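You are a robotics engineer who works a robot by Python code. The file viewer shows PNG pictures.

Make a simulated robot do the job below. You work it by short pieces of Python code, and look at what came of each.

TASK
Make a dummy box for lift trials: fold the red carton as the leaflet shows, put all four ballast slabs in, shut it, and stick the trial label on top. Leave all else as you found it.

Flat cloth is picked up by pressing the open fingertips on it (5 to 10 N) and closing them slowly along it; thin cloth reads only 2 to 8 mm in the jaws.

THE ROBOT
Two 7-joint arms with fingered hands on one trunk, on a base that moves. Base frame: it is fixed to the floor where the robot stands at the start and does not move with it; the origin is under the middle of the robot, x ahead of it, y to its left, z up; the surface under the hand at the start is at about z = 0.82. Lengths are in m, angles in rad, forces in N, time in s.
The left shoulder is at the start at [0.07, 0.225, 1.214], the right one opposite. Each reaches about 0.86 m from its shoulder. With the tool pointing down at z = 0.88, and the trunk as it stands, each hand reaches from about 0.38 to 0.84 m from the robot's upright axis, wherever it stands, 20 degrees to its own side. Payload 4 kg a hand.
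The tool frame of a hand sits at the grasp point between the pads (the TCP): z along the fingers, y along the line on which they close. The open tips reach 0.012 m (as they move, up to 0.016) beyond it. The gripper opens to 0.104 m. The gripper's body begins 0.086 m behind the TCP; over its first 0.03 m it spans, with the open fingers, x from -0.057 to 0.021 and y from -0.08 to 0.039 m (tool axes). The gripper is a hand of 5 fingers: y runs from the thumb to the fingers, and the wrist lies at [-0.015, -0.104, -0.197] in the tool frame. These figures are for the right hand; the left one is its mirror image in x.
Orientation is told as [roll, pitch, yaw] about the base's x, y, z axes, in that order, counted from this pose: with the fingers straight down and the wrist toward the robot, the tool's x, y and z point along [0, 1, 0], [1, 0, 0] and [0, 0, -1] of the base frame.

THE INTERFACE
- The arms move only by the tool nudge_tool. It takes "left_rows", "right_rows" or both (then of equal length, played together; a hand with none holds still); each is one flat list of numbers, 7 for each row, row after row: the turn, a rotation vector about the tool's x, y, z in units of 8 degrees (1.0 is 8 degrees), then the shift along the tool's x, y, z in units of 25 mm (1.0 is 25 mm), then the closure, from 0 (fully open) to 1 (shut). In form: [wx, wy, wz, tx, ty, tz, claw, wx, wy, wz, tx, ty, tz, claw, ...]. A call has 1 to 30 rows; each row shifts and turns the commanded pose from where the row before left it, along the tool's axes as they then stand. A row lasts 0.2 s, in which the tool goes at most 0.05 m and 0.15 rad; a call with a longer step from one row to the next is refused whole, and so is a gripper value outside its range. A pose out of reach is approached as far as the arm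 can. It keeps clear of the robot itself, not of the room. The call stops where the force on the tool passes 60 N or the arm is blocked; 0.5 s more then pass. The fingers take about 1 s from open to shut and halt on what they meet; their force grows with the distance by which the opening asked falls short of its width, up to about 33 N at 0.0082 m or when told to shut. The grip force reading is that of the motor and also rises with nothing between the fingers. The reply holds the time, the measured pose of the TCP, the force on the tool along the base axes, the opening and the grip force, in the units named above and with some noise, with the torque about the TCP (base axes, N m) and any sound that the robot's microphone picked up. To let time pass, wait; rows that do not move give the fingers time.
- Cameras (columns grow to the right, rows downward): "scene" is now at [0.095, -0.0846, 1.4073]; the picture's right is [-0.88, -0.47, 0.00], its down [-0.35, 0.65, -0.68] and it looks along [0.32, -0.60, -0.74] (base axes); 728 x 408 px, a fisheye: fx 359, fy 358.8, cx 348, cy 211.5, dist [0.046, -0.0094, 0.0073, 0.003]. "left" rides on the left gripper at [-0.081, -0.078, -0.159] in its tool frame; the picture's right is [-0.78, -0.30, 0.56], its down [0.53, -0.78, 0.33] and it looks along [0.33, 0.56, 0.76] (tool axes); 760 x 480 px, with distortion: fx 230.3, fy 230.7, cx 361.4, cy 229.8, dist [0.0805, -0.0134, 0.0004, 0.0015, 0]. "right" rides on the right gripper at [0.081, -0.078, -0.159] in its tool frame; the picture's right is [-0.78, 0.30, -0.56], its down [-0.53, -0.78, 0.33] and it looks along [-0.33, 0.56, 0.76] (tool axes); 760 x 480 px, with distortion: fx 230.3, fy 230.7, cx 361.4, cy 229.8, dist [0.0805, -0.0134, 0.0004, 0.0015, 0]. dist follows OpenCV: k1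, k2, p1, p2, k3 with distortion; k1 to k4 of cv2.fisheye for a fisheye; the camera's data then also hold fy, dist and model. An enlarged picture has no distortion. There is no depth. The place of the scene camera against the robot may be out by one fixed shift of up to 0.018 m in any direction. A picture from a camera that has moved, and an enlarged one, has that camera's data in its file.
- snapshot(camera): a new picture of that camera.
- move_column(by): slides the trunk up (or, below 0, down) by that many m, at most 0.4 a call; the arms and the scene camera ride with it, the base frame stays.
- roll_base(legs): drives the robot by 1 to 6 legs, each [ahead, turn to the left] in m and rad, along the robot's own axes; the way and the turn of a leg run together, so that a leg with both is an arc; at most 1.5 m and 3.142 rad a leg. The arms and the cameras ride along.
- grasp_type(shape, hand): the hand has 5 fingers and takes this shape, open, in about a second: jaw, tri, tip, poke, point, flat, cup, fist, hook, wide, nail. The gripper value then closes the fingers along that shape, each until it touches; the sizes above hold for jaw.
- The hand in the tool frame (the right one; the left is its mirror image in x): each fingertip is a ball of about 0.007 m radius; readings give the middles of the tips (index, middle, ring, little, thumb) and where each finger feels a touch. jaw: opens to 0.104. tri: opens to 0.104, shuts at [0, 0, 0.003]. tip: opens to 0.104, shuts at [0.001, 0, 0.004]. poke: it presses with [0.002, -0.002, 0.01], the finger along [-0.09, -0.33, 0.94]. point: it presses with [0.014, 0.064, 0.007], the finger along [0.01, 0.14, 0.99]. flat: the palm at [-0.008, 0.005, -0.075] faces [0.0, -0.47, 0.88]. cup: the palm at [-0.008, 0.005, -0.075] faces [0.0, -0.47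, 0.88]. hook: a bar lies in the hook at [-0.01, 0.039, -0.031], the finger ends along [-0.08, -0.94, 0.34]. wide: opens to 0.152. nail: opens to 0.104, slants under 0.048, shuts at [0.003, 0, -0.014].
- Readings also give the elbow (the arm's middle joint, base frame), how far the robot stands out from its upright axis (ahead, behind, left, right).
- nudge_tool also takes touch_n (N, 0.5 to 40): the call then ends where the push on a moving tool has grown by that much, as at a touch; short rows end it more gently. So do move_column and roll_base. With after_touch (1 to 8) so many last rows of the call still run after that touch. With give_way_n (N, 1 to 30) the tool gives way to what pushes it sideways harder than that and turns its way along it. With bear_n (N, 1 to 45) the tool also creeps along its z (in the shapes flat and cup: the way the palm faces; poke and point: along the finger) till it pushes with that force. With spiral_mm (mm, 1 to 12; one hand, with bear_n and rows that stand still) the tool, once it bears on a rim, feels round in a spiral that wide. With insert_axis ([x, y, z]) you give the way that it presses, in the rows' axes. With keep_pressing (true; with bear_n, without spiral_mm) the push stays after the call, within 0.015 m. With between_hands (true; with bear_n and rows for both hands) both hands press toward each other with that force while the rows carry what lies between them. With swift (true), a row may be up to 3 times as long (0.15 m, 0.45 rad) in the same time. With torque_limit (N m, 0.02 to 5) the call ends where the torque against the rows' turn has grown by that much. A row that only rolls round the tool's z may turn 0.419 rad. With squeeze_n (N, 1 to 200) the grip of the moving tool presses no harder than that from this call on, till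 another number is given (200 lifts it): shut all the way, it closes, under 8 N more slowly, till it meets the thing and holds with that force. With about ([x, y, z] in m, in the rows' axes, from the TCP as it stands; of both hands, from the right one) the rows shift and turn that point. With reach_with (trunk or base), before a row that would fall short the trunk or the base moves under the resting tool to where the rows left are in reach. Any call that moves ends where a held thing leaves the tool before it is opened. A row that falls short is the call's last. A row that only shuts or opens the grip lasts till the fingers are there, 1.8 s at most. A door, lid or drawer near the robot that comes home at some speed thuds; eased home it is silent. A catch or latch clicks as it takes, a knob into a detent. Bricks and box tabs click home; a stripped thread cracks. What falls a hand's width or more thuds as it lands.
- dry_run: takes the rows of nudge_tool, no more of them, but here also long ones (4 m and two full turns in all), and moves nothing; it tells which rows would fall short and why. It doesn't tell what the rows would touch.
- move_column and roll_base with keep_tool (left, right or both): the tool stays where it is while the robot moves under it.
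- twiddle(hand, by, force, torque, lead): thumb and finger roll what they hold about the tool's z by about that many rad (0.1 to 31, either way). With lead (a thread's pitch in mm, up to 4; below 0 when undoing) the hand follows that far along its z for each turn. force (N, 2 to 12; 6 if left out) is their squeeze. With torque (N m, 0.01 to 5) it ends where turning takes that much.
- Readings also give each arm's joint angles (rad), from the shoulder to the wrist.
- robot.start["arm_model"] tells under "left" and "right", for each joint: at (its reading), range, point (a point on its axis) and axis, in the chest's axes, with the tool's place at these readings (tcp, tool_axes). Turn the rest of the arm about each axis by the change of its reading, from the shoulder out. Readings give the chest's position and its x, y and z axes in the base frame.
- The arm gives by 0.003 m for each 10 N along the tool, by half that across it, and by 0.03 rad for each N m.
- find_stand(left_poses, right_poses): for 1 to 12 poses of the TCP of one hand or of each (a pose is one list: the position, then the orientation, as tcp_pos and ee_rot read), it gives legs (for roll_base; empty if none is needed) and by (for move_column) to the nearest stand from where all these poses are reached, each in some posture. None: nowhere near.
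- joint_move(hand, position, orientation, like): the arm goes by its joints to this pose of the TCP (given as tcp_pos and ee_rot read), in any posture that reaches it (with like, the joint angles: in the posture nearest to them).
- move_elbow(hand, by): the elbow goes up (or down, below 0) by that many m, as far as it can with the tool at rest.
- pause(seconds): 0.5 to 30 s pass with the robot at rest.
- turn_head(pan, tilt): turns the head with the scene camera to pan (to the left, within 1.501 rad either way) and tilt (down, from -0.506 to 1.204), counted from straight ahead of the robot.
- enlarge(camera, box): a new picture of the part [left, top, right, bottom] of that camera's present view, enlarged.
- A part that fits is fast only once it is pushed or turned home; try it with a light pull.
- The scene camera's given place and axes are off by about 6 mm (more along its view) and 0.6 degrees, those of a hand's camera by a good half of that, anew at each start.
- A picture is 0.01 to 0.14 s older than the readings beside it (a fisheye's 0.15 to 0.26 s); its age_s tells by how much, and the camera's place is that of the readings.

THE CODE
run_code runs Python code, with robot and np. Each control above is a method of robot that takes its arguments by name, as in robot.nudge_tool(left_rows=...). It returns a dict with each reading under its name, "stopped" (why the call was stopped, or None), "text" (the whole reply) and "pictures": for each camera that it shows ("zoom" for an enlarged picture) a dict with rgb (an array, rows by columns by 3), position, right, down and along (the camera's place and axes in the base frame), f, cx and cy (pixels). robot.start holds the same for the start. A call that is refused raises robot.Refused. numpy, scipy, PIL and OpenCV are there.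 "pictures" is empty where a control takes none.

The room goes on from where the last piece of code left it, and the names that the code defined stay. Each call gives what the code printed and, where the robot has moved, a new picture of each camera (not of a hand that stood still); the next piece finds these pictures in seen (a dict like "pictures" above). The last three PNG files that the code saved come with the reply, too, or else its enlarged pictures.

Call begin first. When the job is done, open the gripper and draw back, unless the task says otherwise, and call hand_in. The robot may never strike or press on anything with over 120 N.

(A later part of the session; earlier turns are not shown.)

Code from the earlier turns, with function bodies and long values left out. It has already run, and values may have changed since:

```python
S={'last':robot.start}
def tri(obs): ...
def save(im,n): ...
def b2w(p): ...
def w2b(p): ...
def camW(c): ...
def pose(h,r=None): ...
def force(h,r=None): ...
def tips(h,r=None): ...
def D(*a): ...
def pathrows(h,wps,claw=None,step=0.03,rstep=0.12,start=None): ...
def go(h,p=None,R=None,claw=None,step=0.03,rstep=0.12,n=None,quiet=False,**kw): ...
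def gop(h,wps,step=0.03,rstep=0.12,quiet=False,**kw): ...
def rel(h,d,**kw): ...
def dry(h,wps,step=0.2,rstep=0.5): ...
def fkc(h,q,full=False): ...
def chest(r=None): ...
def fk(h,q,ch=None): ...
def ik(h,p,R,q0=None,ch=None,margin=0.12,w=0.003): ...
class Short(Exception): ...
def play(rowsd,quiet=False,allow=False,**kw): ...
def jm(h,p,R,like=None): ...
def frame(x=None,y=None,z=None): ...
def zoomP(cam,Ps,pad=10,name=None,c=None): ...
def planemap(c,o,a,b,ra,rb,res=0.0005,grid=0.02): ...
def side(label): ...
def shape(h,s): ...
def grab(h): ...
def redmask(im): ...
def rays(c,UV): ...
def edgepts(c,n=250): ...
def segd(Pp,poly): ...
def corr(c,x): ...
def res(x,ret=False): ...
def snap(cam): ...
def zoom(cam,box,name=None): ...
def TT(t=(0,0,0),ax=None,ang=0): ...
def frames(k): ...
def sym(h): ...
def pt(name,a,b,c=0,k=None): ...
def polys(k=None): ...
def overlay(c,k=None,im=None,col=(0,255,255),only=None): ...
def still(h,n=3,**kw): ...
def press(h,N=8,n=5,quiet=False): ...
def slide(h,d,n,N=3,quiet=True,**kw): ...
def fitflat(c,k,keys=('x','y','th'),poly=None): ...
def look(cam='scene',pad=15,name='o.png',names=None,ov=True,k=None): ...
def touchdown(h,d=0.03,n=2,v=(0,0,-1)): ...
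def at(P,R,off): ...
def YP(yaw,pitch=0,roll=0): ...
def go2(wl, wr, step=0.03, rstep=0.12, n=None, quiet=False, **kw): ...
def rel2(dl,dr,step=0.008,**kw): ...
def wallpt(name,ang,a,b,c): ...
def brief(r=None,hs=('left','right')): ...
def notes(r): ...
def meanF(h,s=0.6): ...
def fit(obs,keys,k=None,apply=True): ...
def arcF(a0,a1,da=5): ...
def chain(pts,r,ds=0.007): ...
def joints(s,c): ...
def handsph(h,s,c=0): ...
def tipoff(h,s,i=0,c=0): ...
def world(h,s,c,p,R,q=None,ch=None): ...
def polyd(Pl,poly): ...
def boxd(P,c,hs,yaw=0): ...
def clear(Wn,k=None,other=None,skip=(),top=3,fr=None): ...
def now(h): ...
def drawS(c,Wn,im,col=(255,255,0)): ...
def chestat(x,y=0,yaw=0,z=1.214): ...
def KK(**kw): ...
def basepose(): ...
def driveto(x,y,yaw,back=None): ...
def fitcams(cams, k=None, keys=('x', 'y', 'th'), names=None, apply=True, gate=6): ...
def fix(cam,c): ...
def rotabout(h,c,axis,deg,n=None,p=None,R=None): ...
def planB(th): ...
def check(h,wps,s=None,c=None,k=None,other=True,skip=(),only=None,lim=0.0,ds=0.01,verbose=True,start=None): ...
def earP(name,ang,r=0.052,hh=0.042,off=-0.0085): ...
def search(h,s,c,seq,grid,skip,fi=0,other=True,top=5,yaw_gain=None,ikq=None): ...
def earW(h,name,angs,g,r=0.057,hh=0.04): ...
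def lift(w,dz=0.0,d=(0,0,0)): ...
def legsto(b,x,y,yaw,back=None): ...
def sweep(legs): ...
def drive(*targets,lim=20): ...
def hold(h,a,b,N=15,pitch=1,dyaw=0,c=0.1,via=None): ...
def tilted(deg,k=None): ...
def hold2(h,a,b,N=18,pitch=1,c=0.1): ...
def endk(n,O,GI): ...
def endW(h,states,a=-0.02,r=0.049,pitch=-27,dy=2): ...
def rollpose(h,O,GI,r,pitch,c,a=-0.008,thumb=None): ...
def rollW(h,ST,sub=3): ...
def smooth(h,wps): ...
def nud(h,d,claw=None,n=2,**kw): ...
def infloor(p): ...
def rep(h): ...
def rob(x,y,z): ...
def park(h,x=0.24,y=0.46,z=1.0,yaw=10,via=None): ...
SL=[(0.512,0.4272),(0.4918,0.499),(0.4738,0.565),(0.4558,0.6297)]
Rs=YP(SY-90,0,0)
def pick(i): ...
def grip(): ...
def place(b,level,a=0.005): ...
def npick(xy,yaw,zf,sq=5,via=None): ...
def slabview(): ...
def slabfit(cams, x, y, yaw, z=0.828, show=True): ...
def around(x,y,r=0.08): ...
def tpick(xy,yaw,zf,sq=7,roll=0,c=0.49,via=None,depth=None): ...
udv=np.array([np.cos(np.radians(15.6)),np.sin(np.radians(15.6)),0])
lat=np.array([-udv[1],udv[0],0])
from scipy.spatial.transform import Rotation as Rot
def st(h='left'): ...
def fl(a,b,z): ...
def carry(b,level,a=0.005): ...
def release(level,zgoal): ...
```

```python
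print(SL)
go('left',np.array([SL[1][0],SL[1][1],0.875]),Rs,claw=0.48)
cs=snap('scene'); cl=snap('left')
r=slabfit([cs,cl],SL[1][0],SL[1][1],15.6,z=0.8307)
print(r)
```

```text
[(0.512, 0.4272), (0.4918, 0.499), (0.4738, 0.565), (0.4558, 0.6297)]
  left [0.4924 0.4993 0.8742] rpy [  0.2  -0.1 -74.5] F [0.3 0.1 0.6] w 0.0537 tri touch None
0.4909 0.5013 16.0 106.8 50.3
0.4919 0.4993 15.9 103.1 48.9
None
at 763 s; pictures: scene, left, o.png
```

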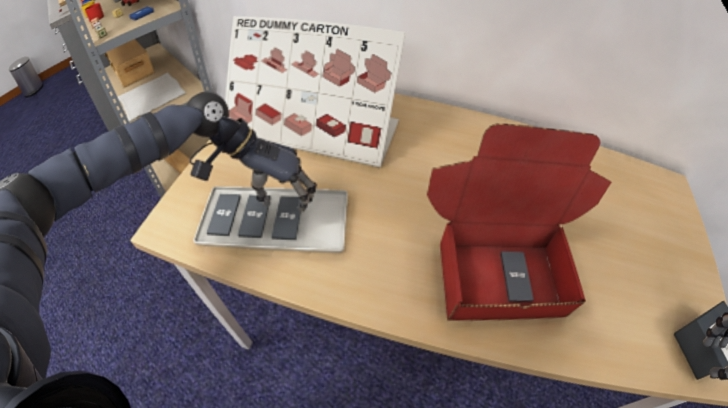

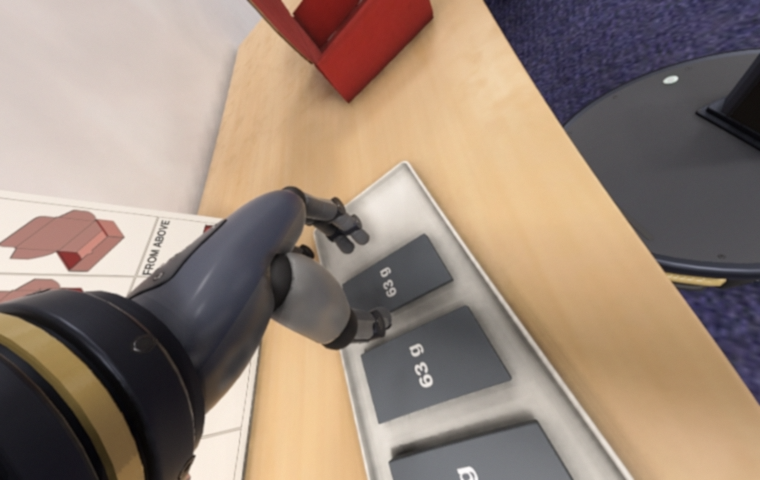

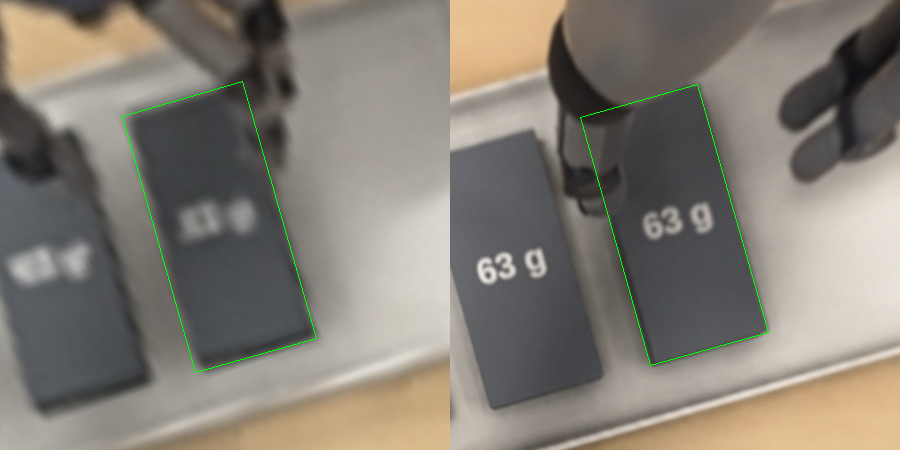

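```python
def grab1(xy):
    go('left',np.array([xy[0],xy[1],0.850]),Rs,claw=0.49,quiet=True)
    p,R=pose('left')
    nud('left',[xy[0]-p[0],xy[1]-p[1],0.8315-p[2]],n=7,touch_n=3.0)
    st()
    p,R=pose('left')
    assert p[2]<0.8375, 'stopped high'
    nud('left',[0,0,0],claw=1.0,n=4,squeeze_n=7)
    st()
grab1((0.4919,0.4988))
z2=zoom('left',[300,190,470,360],name='z2.png')
```

```text
left [0.4936 0.4991 0.8351] w 0.0534 gf 0.0 F [-0.5, 0.4, 1.0] touch [None, None, None, None, [-0.004, -0.0387, 0.0125]]
left [0.4936 0.499  0.8352] w 0.043 gf 7.0 F [-0.9, -0.6, 0.3] touch [[-0.009, 0.023, 0.0038], [0.008, 0.0227, 0.0046], None, None, [-0.0015, -0.0257, 0.0045]]
at 767 s; pictures: scene, left, z2.png
```

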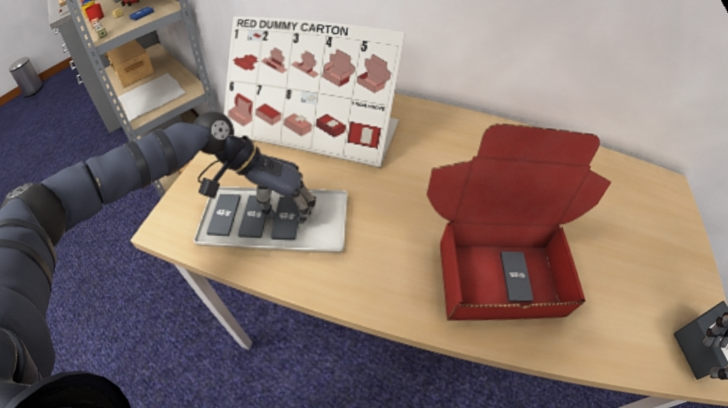

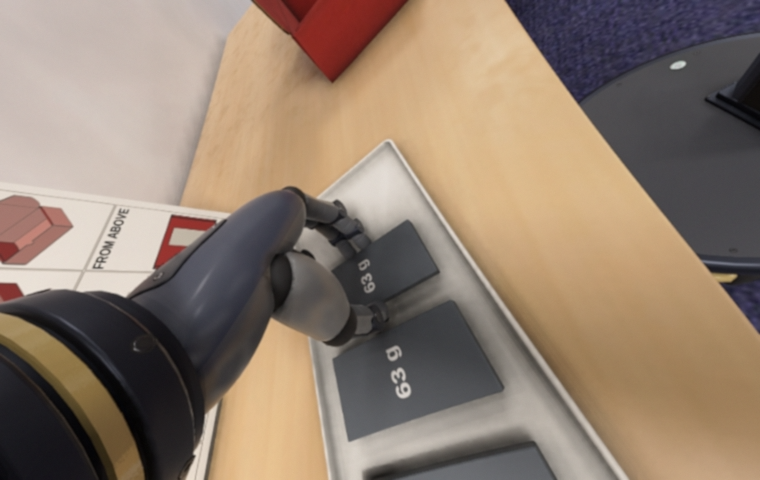

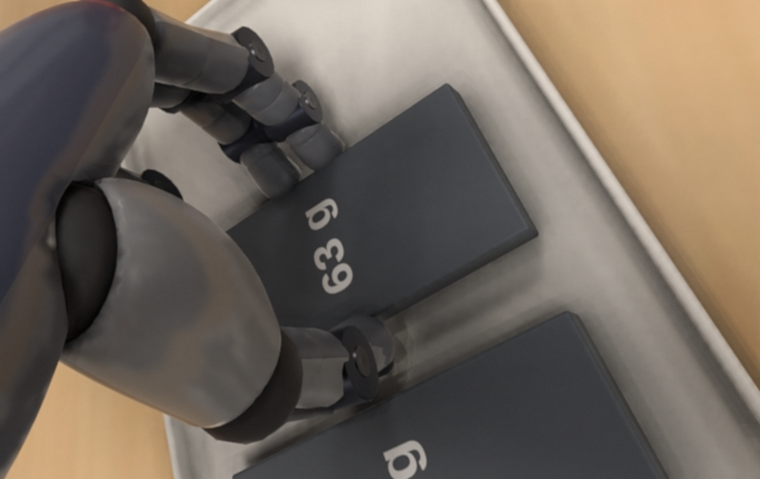

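```python
def prop(shift=0.049,dl=0.0):
    p0,R=pose('left')
    nud('left',[0,0,0.0115],n=3); st()
    assert S['last']['left_width']>0.039
    p=p0+np.array([0,0,0.0115])-udv*shift+lat*dl
    go('left',p,Rs,step=0.009)
    assert S['last']['left_width']>0.039
    Q=Rot.from_rotvec(lat*np.radians(5.5)).as_matrix()
    p2=p.copy(); p2[2]=p0[2]+0.0055
    go('left',p2,Q@Rs,n=4)
    nud('left',[0,0,0],claw=0.50,n=3)
    st()
prop(0.049,-0.008)
z2=zoom('left',[300,190,470,360],name='z2.png')
```

```text
left [0.4917 0.4997 0.8467] w 0.0436 gf 6.9 F [-0.4, 1.0, -1.5] touch [[-0.0091, 0.0232, 0.0041], [0.0084, 0.0222, 0.0047], None, None, [-0.0001, -0.025, 0.0024]]
  left [0.4482 0.4783 0.8468] rpy [ -0.1   0.  -74.4] F [ 0.6 -0.2 -1.2] w 0.0426 tri touch [[-0.0095, 0.0222, 0.0045], [0.0081, 0.023, 0.0038], None, None, [-0.0013, -0.0252, 0.0029]]
  left [0.4506 0.4785 0.8422] rpy [ -5.6   0.  -74.4] F [-0.9 -0.3 -0.6] w 0.0426 tri touch [[-0.0088, 0.0227, 0.0037], [0.0077, 0.0234, 0.0041], None, None, [-0.0002, -0.0251, 0.0027]]
left [0.449  0.4779 0.8405] w 0.0517 gf 0.1 F [-0.9, 0.7, -1.0] touch None
at 773 s; pictures: scene, left, z2.png
```

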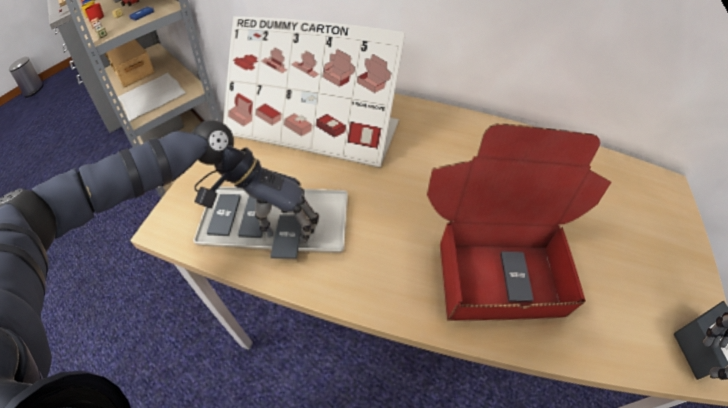

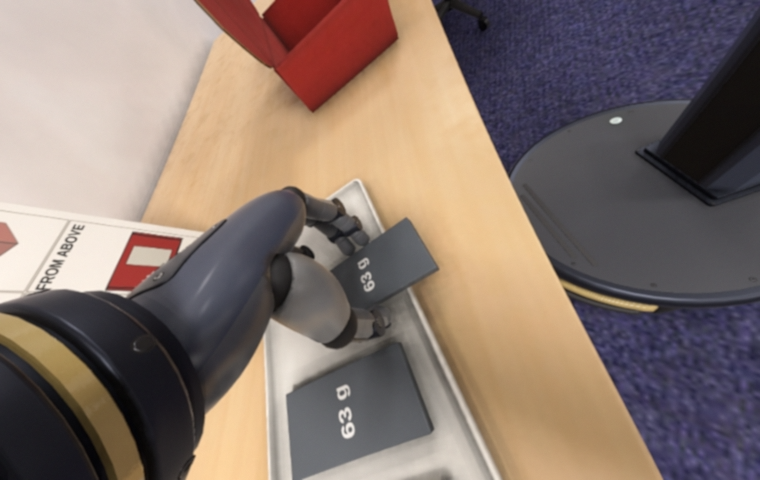

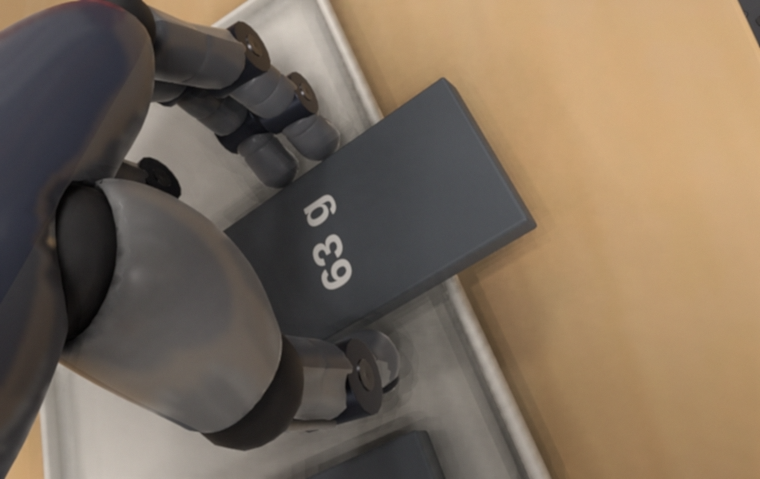

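```python
def grab2():
    p,R=pose('left')
    nud('left',R[:,2]*0.008+udv*0.001,n=5,touch_n=2.5); st()
    nud('left',[0,0,0],claw=1.0,n=4,squeeze_n=10); st()
    nud('left',[0,0,0.010],n=3)
    p,R=pose('left')
    go('left',p+np.array([0,0,0.008]),Rs,n=4)
grab2()
z2=zoom('left',[300,190,470,360],name='z2.png')
```

```text
left [0.4494 0.4785 0.8372] w 0.0519 gf 0.1 F [0.5, 1.4, 0.9] touch [None, [0.0126, 0.0324, 0.0126], None, None, None]
left [0.4496 0.4781 0.8372] w 0.0427 gf 10.0 F [-0.9, -0.5, 2.1] touch [[-0.0094, 0.0227, 0.0035], [0.0092, 0.0231, 0.0048], None, None, [-0.0003, -0.0251, 0.0032]]
  left [0.4499 0.4774 0.854 ] rpy [ -0.1   0.4 -74.4] F [-0.2 -0.2 -0.7] w 0.0421 tri touch [[-0.0091, 0.0238, 0.0042], [0.0087, 0.0232, 0.0042], None, None, [0.0003, -0.0253, 0.0029]]
at 778 s; pictures: scene, left, z2.png
```

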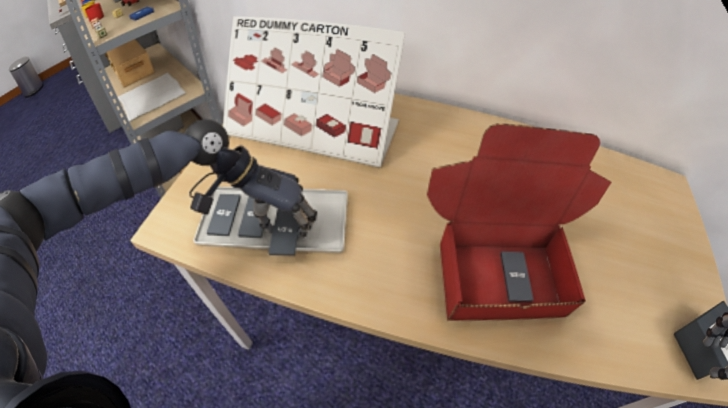

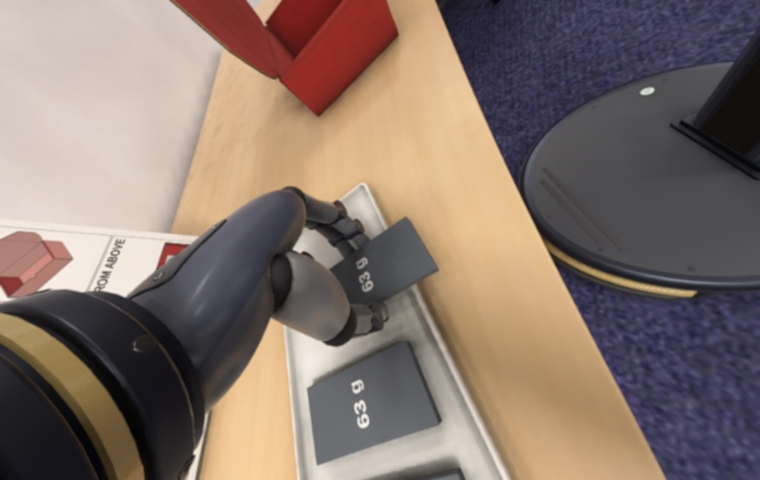

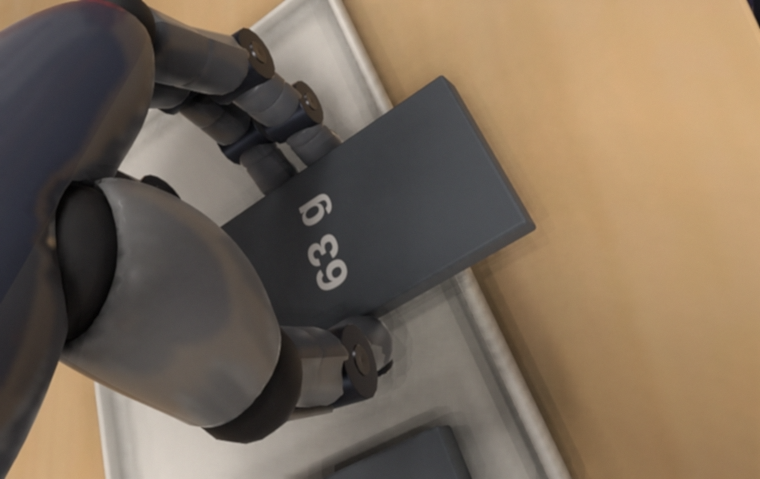

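```python
def corner():
    c=zoom('left',[300,190,470,360],name='z2.png')
    return c
gop('left',[(np.array([0.44,0.40,0.856]),Rs,None),(fl(-0.0,0.283,0.85),Rs,None)],step=0.012)
corner(); st()
```

```text
left [0.4099 0.341  0.8512] rpy [ -0.4  -0.1 -74.4] F [ 0.7 -1.2  0.5] w 0.0426 tri touch [[-0.0088, 0.0232, 0.0038], [0.0091, 0.0231, 0.0043], None, None, [-0.0011, -0.0246, 0.003]]
left [0.4099 0.341  0.8512] w 0.0426 gf 10.7 F [0.1, -1.4, 0.5] touch [[-0.0088, 0.0232, 0.0038], [0.0091, 0.0231, 0.0043], None, None, [-0.0011, -0.0246, 0.003]]
at 781 s; pictures: scene, left, z2.png
```

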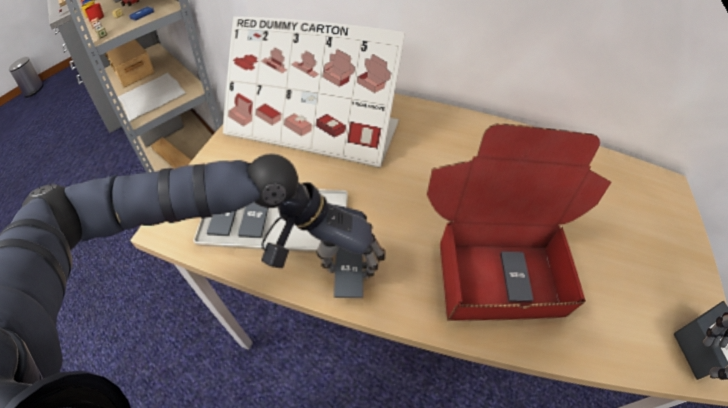

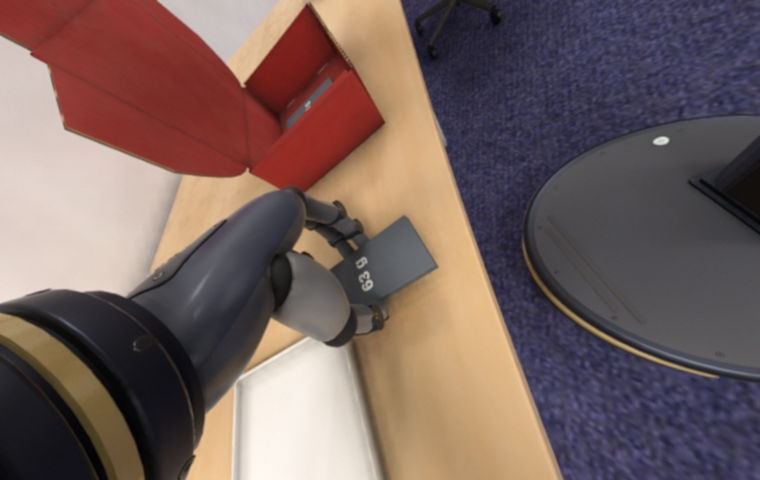

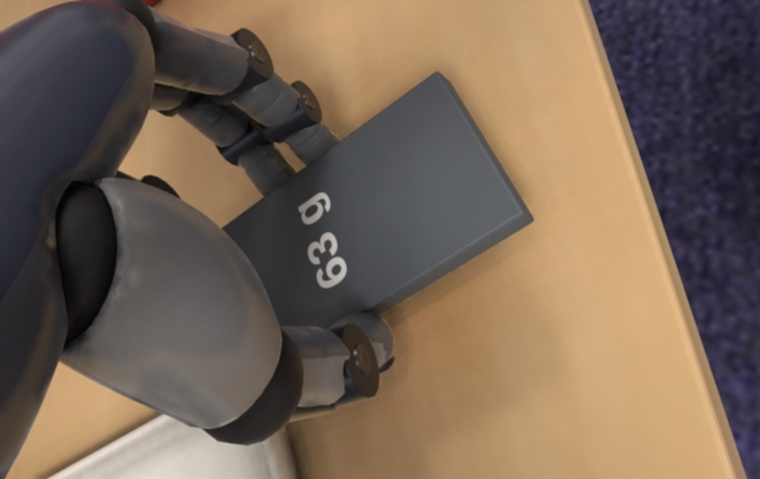

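```python
carry(-0.031,1,a=0.009)
assert S['last']['left_width']>0.039
release(1,0.8400)
gop('left',[(fl(-0.02,0.22,0.93),Rs,None),(np.array([0.46,0.50,0.92]),Rs,None),(np.array([SL[2][0],SL[2][1],0.875]),Rs,0.48)],step=0.04)
z=zoomP('scene',[fl(-0.08,0.12,0.82),fl(-0.08,-0.12,0.82),fl(0.08,0.12,0.92),fl(0.08,-0.12,0.92)],name='z.png')
cs=snap('scene'); cl=snap('left')
slabfit([cs,cl],SL[2][0],SL[2][1],15.6,z=0.8307)
```

```text
left [0.4272 0.2576 0.9131] rpy [  0.2   0.1 -74.4] F [-0.9  0.9 -0.9] w 0.0416 tri touch [[-0.0089, 0.0243, 0.0033], [0.0092, 0.0239, 0.004], None, None, [-0.0005, -0.0236, 0.0032]]
left [0.4272 0.2576 0.9131] w 0.0416 gf 9.9 F [-0.5, 1.2, -0.9] touch [[-0.0089, 0.0243, 0.0033], [0.0092, 0.0239, 0.004], None, None, [-0.0005, -0.0236, 0.0032]]
  left [0.4969 0.0363 0.9167] rpy [  0.2   0.1 -74.4] F [-0.1 -0.1 -1.6] w 0.0416 tri touch [[-0.0097, 0.0235, 0.004], [0.0087, 0.0237, 0.0045], None, None, [-0.0001, -0.0246, 0.003]]
  left [0.5039 0.0411 0.8589] rpy [  0.2   0.1 -74.4] F [-0.4 -0.6 -0.4] w 0.0421 tri touch [[-0.0075, 0.0231, 0.0045], [0.0083, 0.0249, 0.0041], None, None, [-0.0004, -0.0238, 0.0029]]
left [0.5039 0.0411 0.8589] w 0.0421 gf 9.5 F [-0.6, -0.4, -0.4] touch [[-0.0075, 0.0231, 0.0045], [0.0083, 0.0249, 0.0041], None, None, [-0.0004, -0.0238, 0.0029]]
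left [0.5035 0.04   0.8404] w 0.0421 gf 9.7 F [0.5, 0.0, -0.1] touch [[-0.0079, 0.024, 0.0038], [0.0076, 0.0244, 0.0039], None, None, [-0.0005, -0.0244, 0.0025]]
0
  left [0.4958 0.0401 0.9238] rpy [ -0.2  -0.1 -74.3] F [ 1.2  0.7 -0.2] w 0.0518 tri touch None
  left [0.4747 0.5628 0.876 ] rpy [  0.1  -0.3 -74.5] F [ 0.5 -0.9 -1.1] w 0.0532 tri touch None
0.4734 0.5666 14.9 106.8 51.5
0.4753 0.5634 15.6 102.7 49.1
at 797 s; pictures: scene, left, z.png, o.png
```

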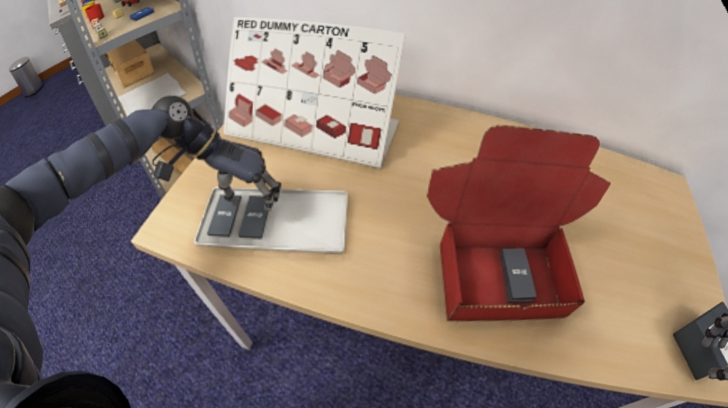

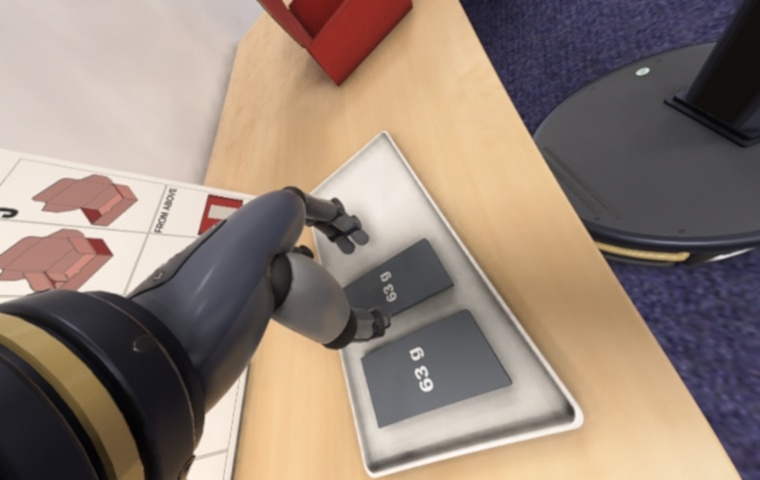

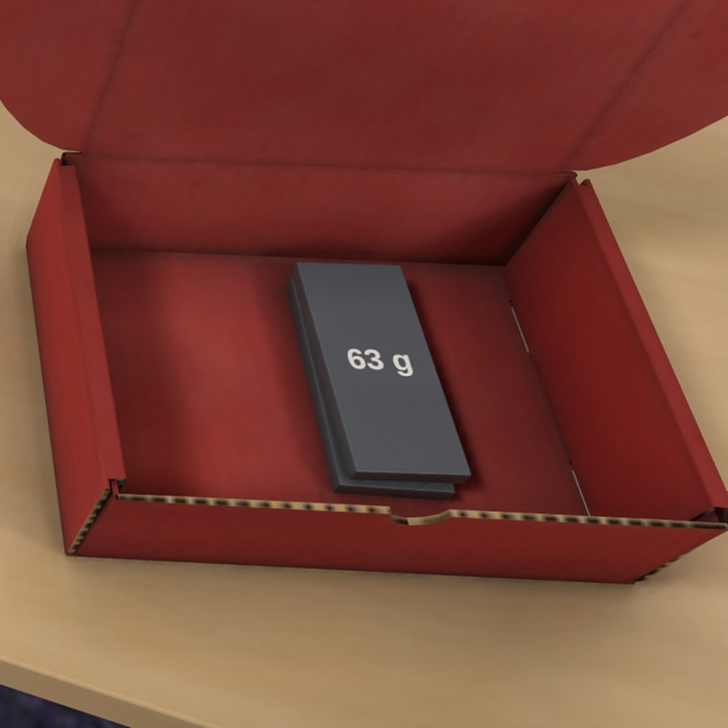

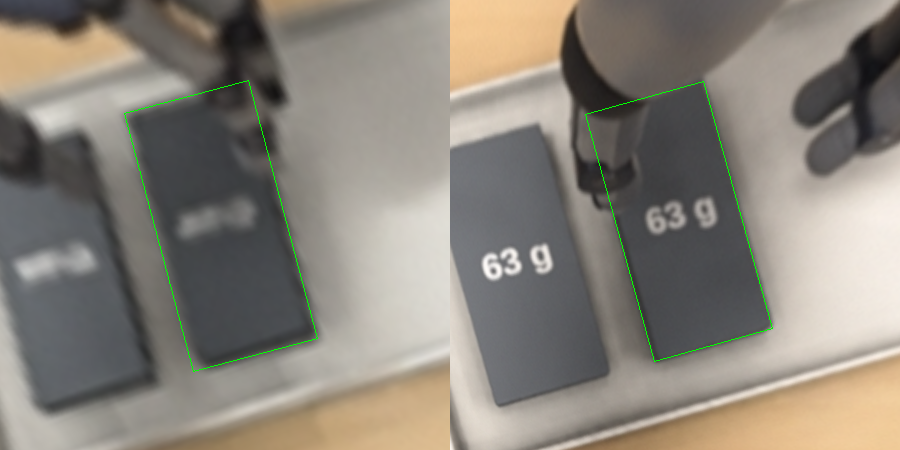

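```python
grab1((0.4745,0.5635))
prop(0.050,-0.010)
z2=zoom('left',[300,190,470,360],name='z1.png')
```

```text
left [0.4753 0.5622 0.8356] w 0.0534 gf 0.2 F [-0.7, 0.1, 0.5] touch [None, [0.0129, 0.0328, 0.012], None, None, None]
left [0.4756 0.5638 0.8366] w 0.0439 gf 7.0 F [0.5, -0.2, 0.4] touch [[-0.0099, 0.0247, 0.0058], [0.0085, 0.024, 0.0045], None, None, [-0.0001, -0.0249, 0.0028]]
left [0.4745 0.5632 0.8482] w 0.0438 gf 7.0 F [-0.3, 0.2, -1.0] touch [[-0.0079, 0.0228, 0.0039], [0.0079, 0.0226, 0.0037], None, None, [-0.0003, -0.0249, 0.0034]]
  left [0.4304 0.5409 0.8477] rpy [ -0.1  -0.  -74.3] F [-0.1  0.4  0. ] w 0.0438 tri touch [[-0.0079, 0.0233, 0.0034], [0.0076, 0.0227, 0.0034], None, None, [-0.0002, -0.0257, 0.0024]]
  left [0.4311 0.5409 0.8419] rpy [ -5.6  -0.3 -74.1] F [0.4 0.6 0.2] w 0.0438 tri touch [[-0.0084, 0.0225, 0.0039], [0.0078, 0.0223, 0.0042], None, None, [-0.0003, -0.0258, 0.0029]]
left [0.4301 0.5404 0.8426] w 0.0513 gf 0.0 F [0.1, -0.2, -0.3] touch None
at 807 s; pictures: scene, left, z1.png
```

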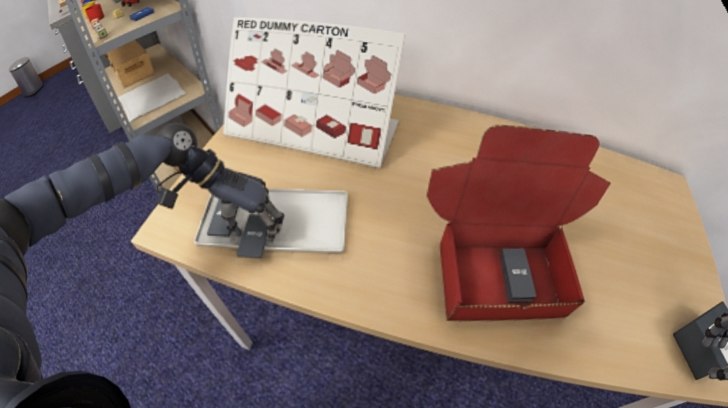

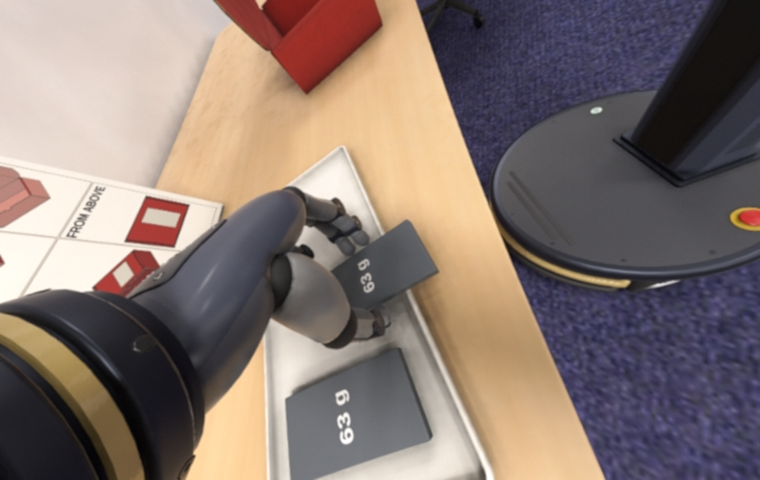

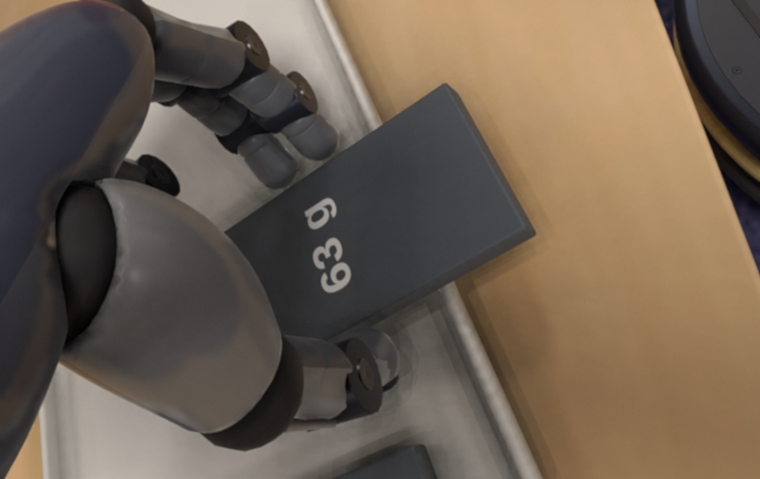

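```python
grab2()
zoom('left',[300,190,470,360],name='z1.png')
gop('left',[(np.array([0.44,0.40,0.856]),Rs,None),(fl(-0.0,0.283,0.85),Rs,None)],step=0.014)
corner(); st()
```

```text
left [0.4314 0.5405 0.8358] w 0.0517 gf 0.0 F [-1.0, -0.1, 1.2] touch [None, [0.0129, 0.0312, 0.0122], None, None, None]
left [0.4305 0.5412 0.8352] w 0.0433 gf 10.3 F [0.2, -1.0, 1.0] touch [[-0.0091, 0.0246, 0.0039], [0.0086, 0.024, 0.0054], None, None, [-0.0003, -0.0244, 0.0032]]
  left [0.4307 0.5406 0.855 ] rpy [ -0.3   0.1 -74.7] F [0.6 0.1 0. ] w 0.0426 tri touch [[-0.0082, 0.0247, 0.0037], [0.0089, 0.0239, 0.0039], None, None, [-0.0004, -0.0239, 0.0028]]
  left [0.4099 0.3409 0.8492] rpy [  0.3   0.3 -74.3] F [ 0.6 -0.6 -0.4] w 0.0426 tri touch [[-0.0095, 0.024, 0.0034], [0.0093, 0.0246, 0.0038], None, None, [-0.0013, -0.0242, 0.0033]]
left [0.4099 0.3409 0.8492] w 0.0426 gf 9.0 F [0.3, -0.8, -0.4] touch [[-0.0095, 0.024, 0.0034], [0.0093, 0.0246, 0.0038], None, None, [-0.0013, -0.0242, 0.0033]]
at 816 s; pictures: scene, left, z1.png, z2.png
```

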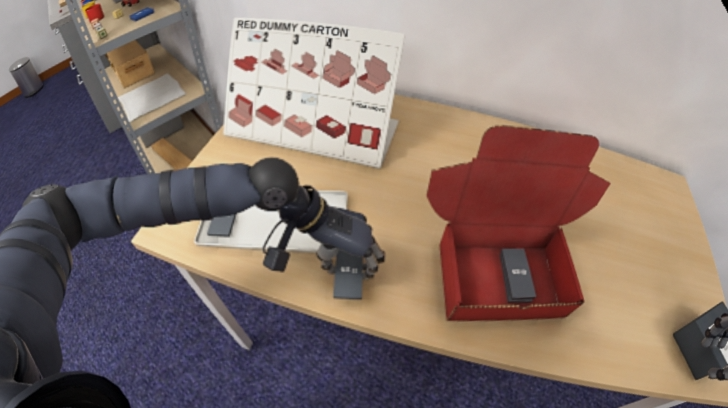

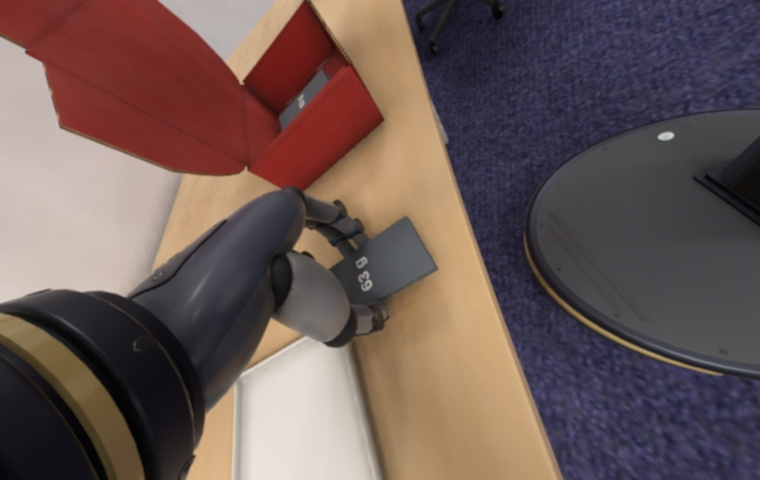

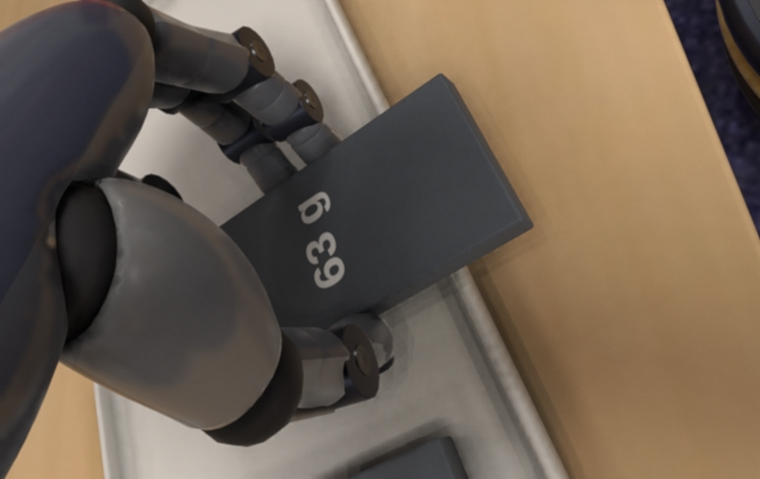

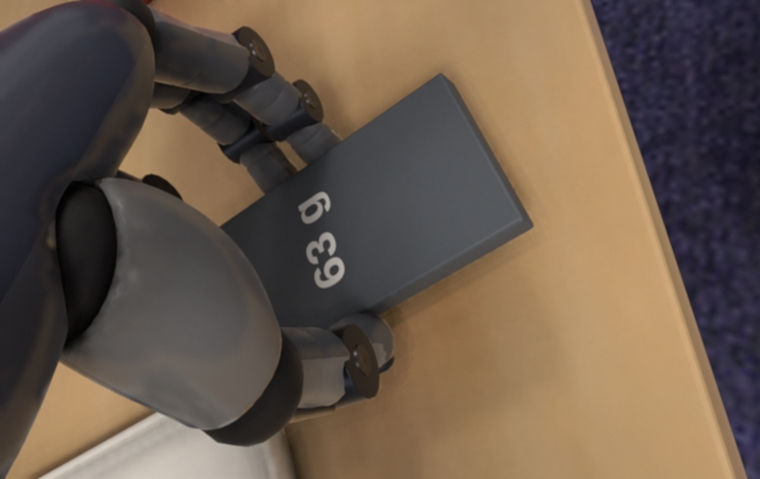

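```python
for b in (0.043,0.047,0.051):
    print(b,check('left',[(fl(-0.005,0.2,0.915),Rs),(fl(0.0,b,0.915),Rs),(fl(0.009,b,0.845),Rs)],s='tri',c=0.50))
```

```text
check left ik -0.0 [(9.3, 'thenar', 'GL'), (9.3, 'thenar', 'IL'), (11.4, 'indexT', 'OL'), (11.9, 'indexT', 'floor')]
0.043 True
check left ik -0.0 [(5.6, 'thenar', 'GL'), (5.6, 'thenar', 'IL'), (11.4, 'indexT', 'OL'), (11.9, 'indexT', 'floor')]
0.047 True
check left ik -0.0 [(1.9, 'thenar', 'GL'), (1.9, 'thenar', 'IL'), (8.1, 'thumb', 'EBL'), (8.4, 'thenar', 'OL')]
0.051 True
at 816 s; pictures: none, as the robot has not moved
```

```python
def release(level,zgoal,c=0.51):
    p,R=pose('left')
    nud('left',[0,0,zgoal-p[2]],n=6,touch_n=2.5)
    st()
    nud('left',[0,0,0],claw=c,n=3)
    notes(S['last']); st()
    p,R=pose('left')
    gop('left',[(np.array([p[0],p[1],0.87]),Rs,None),(np.array([p[0]-0.008,p[1]-0.002,0.925]),Rs,None)],step=0.02)
carry(0.045,0,a=0.009)
assert S['last']['left_width']>0.039
release(0,0.8340)
gop('left',[(fl(-0.02,0.22,0.93),Rs,None),(np.array([0.46,0.50,0.92]),Rs,None),(np.array([SL[3][0],SL[3][1],0.875]),Rs,0.48)],step=0.04)
z=zoomP('scene',[fl(-0.08,0.12,0.82),fl(-0.08,-0.12,0.82),fl(0.08,0.12,0.92),fl(0.08,-0.12,0.92)],name='z.png')
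cs=snap('scene'); cl=snap('left')
slabfit([cs,cl],SL[3][0],SL[3][1],15.6,z=0.8307)
```

```text
left [0.4283 0.257  0.9149] rpy [ -0.3  -0.2 -74.2] F [ 0.5  0.6 -0.6] w 0.0426 tri touch [[-0.0085, 0.0229, 0.0039], [0.0088, 0.0234, 0.0036], None, None, [0.0004, -0.0252, 0.0031]]
left [0.4283 0.257  0.9149] w 0.0426 gf 10.2 F [0.7, 0.3, -0.6] touch [[-0.0085, 0.0229, 0.0039], [0.0088, 0.0234, 0.0036], None, None, [0.0004, -0.0252, 0.0031]]
  left [0.4739 0.1094 0.9149] rpy [  0.2  -0.1 -74.3] F [-1.3  0.4 -0.5] w 0.0424 tri touch [[-0.0094, 0.0228, 0.0043], [0.0084, 0.0234, 0.0035], None, None, [-0.0002, -0.0246, 0.0028]]
  left [0.4827 0.1144 0.8492] rpy [  0.2  -0.1 -74.8] F [-0.2 -0.1 -0.7] w 0.0424 tri touch [[-0.0087, 0.0229, 0.0039], [0.0089, 0.0227, 0.0039], None, None, [0.0001, -0.0254, 0.0034]]
left [0.4827 0.1144 0.8492] w 0.0424 gf 9.9 F [-0.2, 0.0, -0.7] touch [[-0.0087, 0.0229, 0.0039], [0.0089, 0.0227, 0.0039], None, None, [0.0001, -0.0254, 0.0034]]
left [0.4838 0.1154 0.8341] w 0.0424 gf 9.7 F [-0.4, -0.4, -0.2] touch [[-0.0091, 0.0229, 0.0038], [0.009, 0.0226, 0.0043], None, None, [-0.0002, -0.0252, 0.0033]]
left [0.4839 0.1152 0.8341] w 0.0509 gf 0.0 F [-0.2, -0.8, 0.8] touch None
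  left [0.4747 0.113  0.9268] rpy [ -0.4   0.4 -74.2] F [-0.4  0.6  0.1] w 0.0509 tri touch None
  left [0.4574 0.6298 0.873 ] rpy [ -0.1  -0.1 -74.1] F [-0.3 -0.1  0.3] w 0.0532 tri touch None
0.4578 0.6317 16.2 112.0 50.5
0.4561 0.6291 15.7 102.7 48.6
at 832 s; pictures: scene, left, z.png, o.png
```

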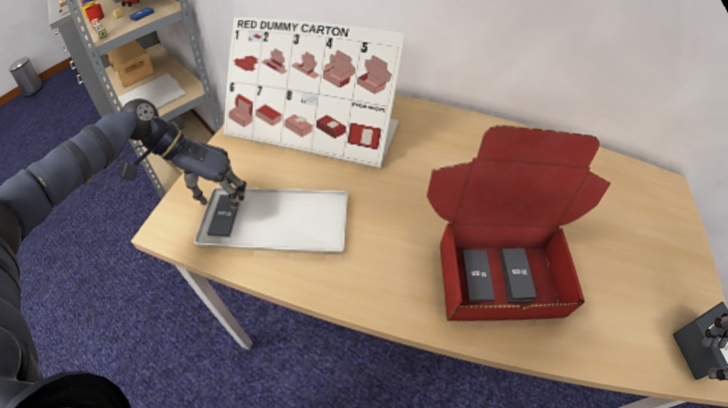

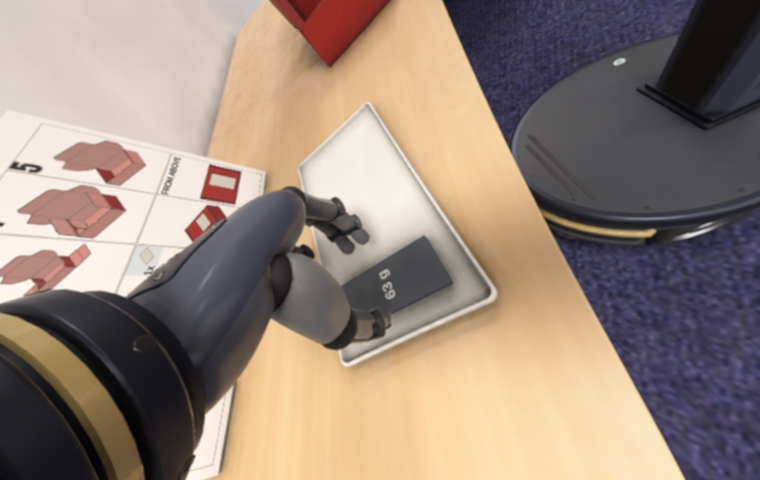

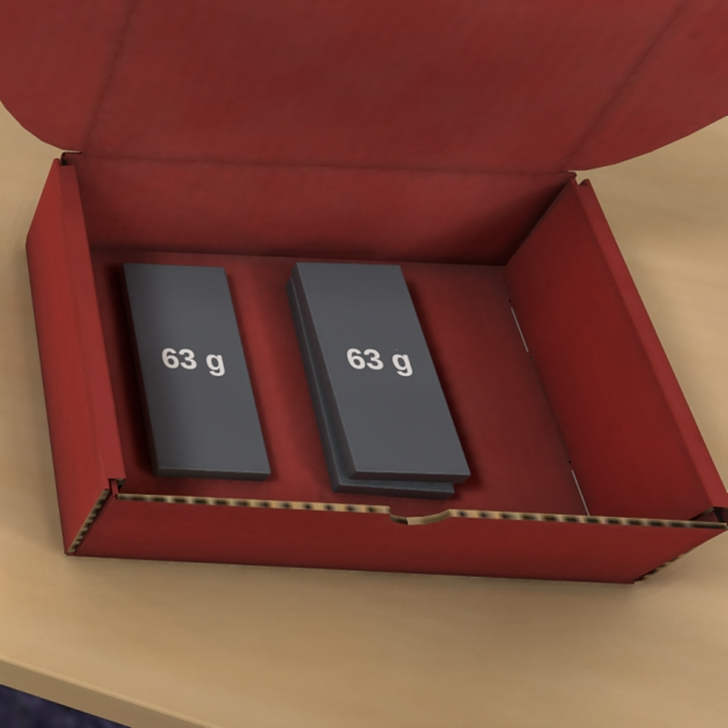

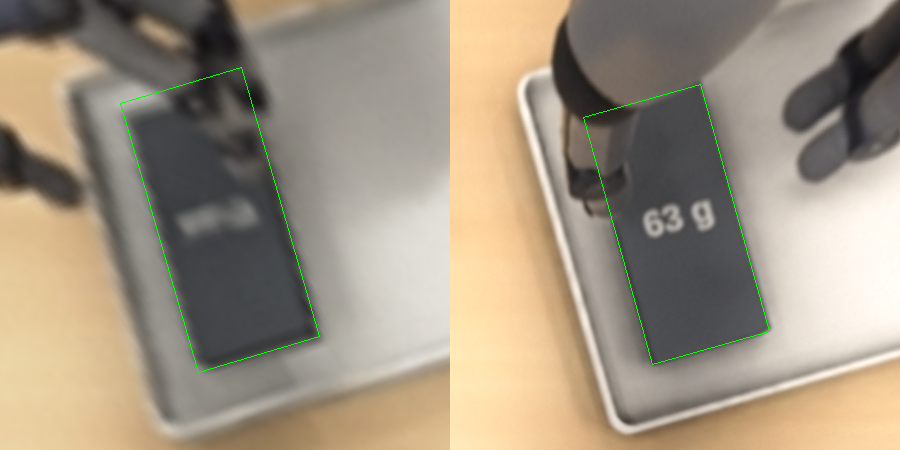

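```python
grab1((0.4562,0.6272))
z2=zoom('left',[300,190,470,360],name='z1.png')
```

```text
left [0.4553 0.6275 0.8357] w 0.0531 gf 0.0 F [-0.2, 0.0, 0.2] touch [None, None, None, None, [-0.0035, -0.0357, 0.008]]
left [0.4554 0.6273 0.8358] w 0.0425 gf 6.8 F [0.1, -0.2, 0.7] touch [[-0.0089, 0.0233, 0.0047], [0.0084, 0.0231, 0.0048], None, None, [0.0001, -0.0275, 0.0035]]
at 835 s; pictures: scene, left, z1.png
```

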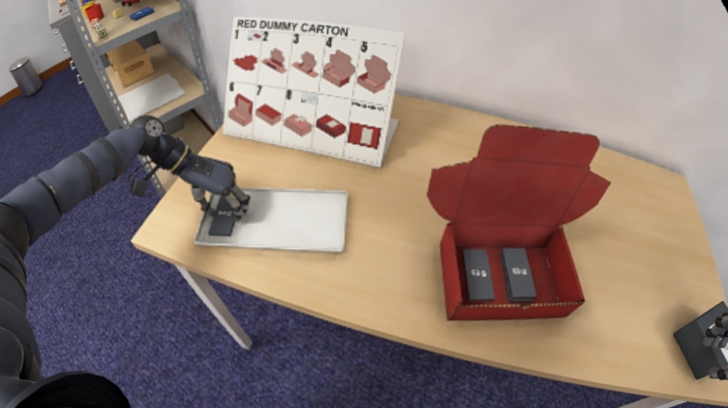

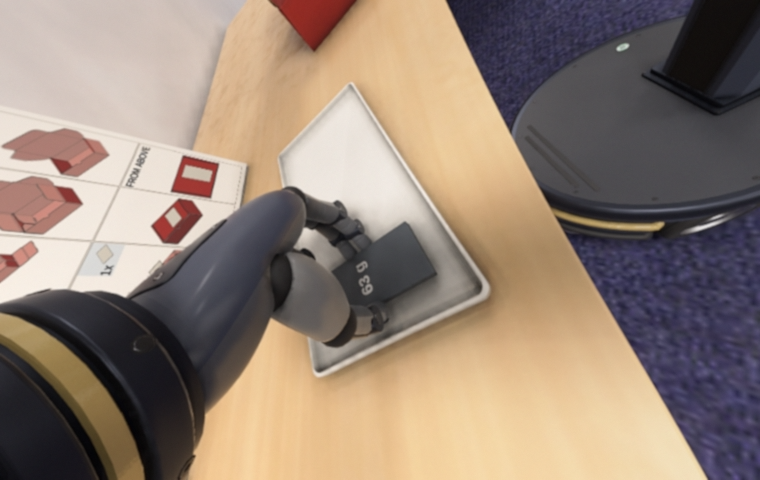

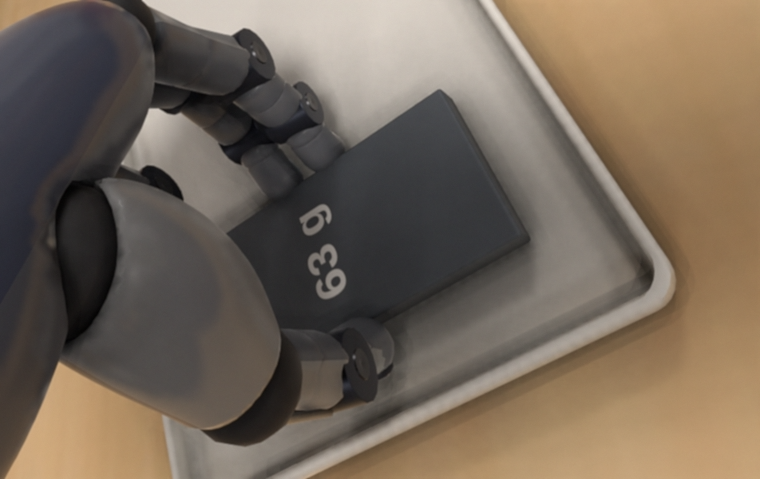

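```python
prop(0.050,-0.020)
z2=zoom('left',[300,190,470,360],name='z1.png')
```

```text
left [0.4551 0.6273 0.8468] w 0.0423 gf 7.4 F [-0.3, 0.5, -0.8] touch [[-0.0096, 0.0235, 0.0038], [0.0086, 0.0228, 0.0039], None, None, [-0.0003, -0.0252, 0.0035]]
  left [0.4134 0.5934 0.8482] rpy [ -0.2  -0.1 -74.7] F [-0.1 -0.4 -0.6] w 0.0422 tri touch [[-0.0091, 0.0226, 0.0039], [0.0085, 0.0222, 0.0037], None, None, [0.0001, -0.0253, 0.003]]
  left [0.4133 0.5949 0.842 ] rpy [ -5.5  -0.1 -74.2] F [ 0.4 -0.2  0.2] w 0.0422 tri touch [[-0.0096, 0.0231, 0.0049], [0.0091, 0.0227, 0.004], None, None, [0.0, -0.0244, 0.0033]]
left [0.4126 0.5938 0.8407] w 0.0515 gf 0.1 F [0.4, 0.1, 0.2] touch None
at 841 s; pictures: scene, left, z1.png
```

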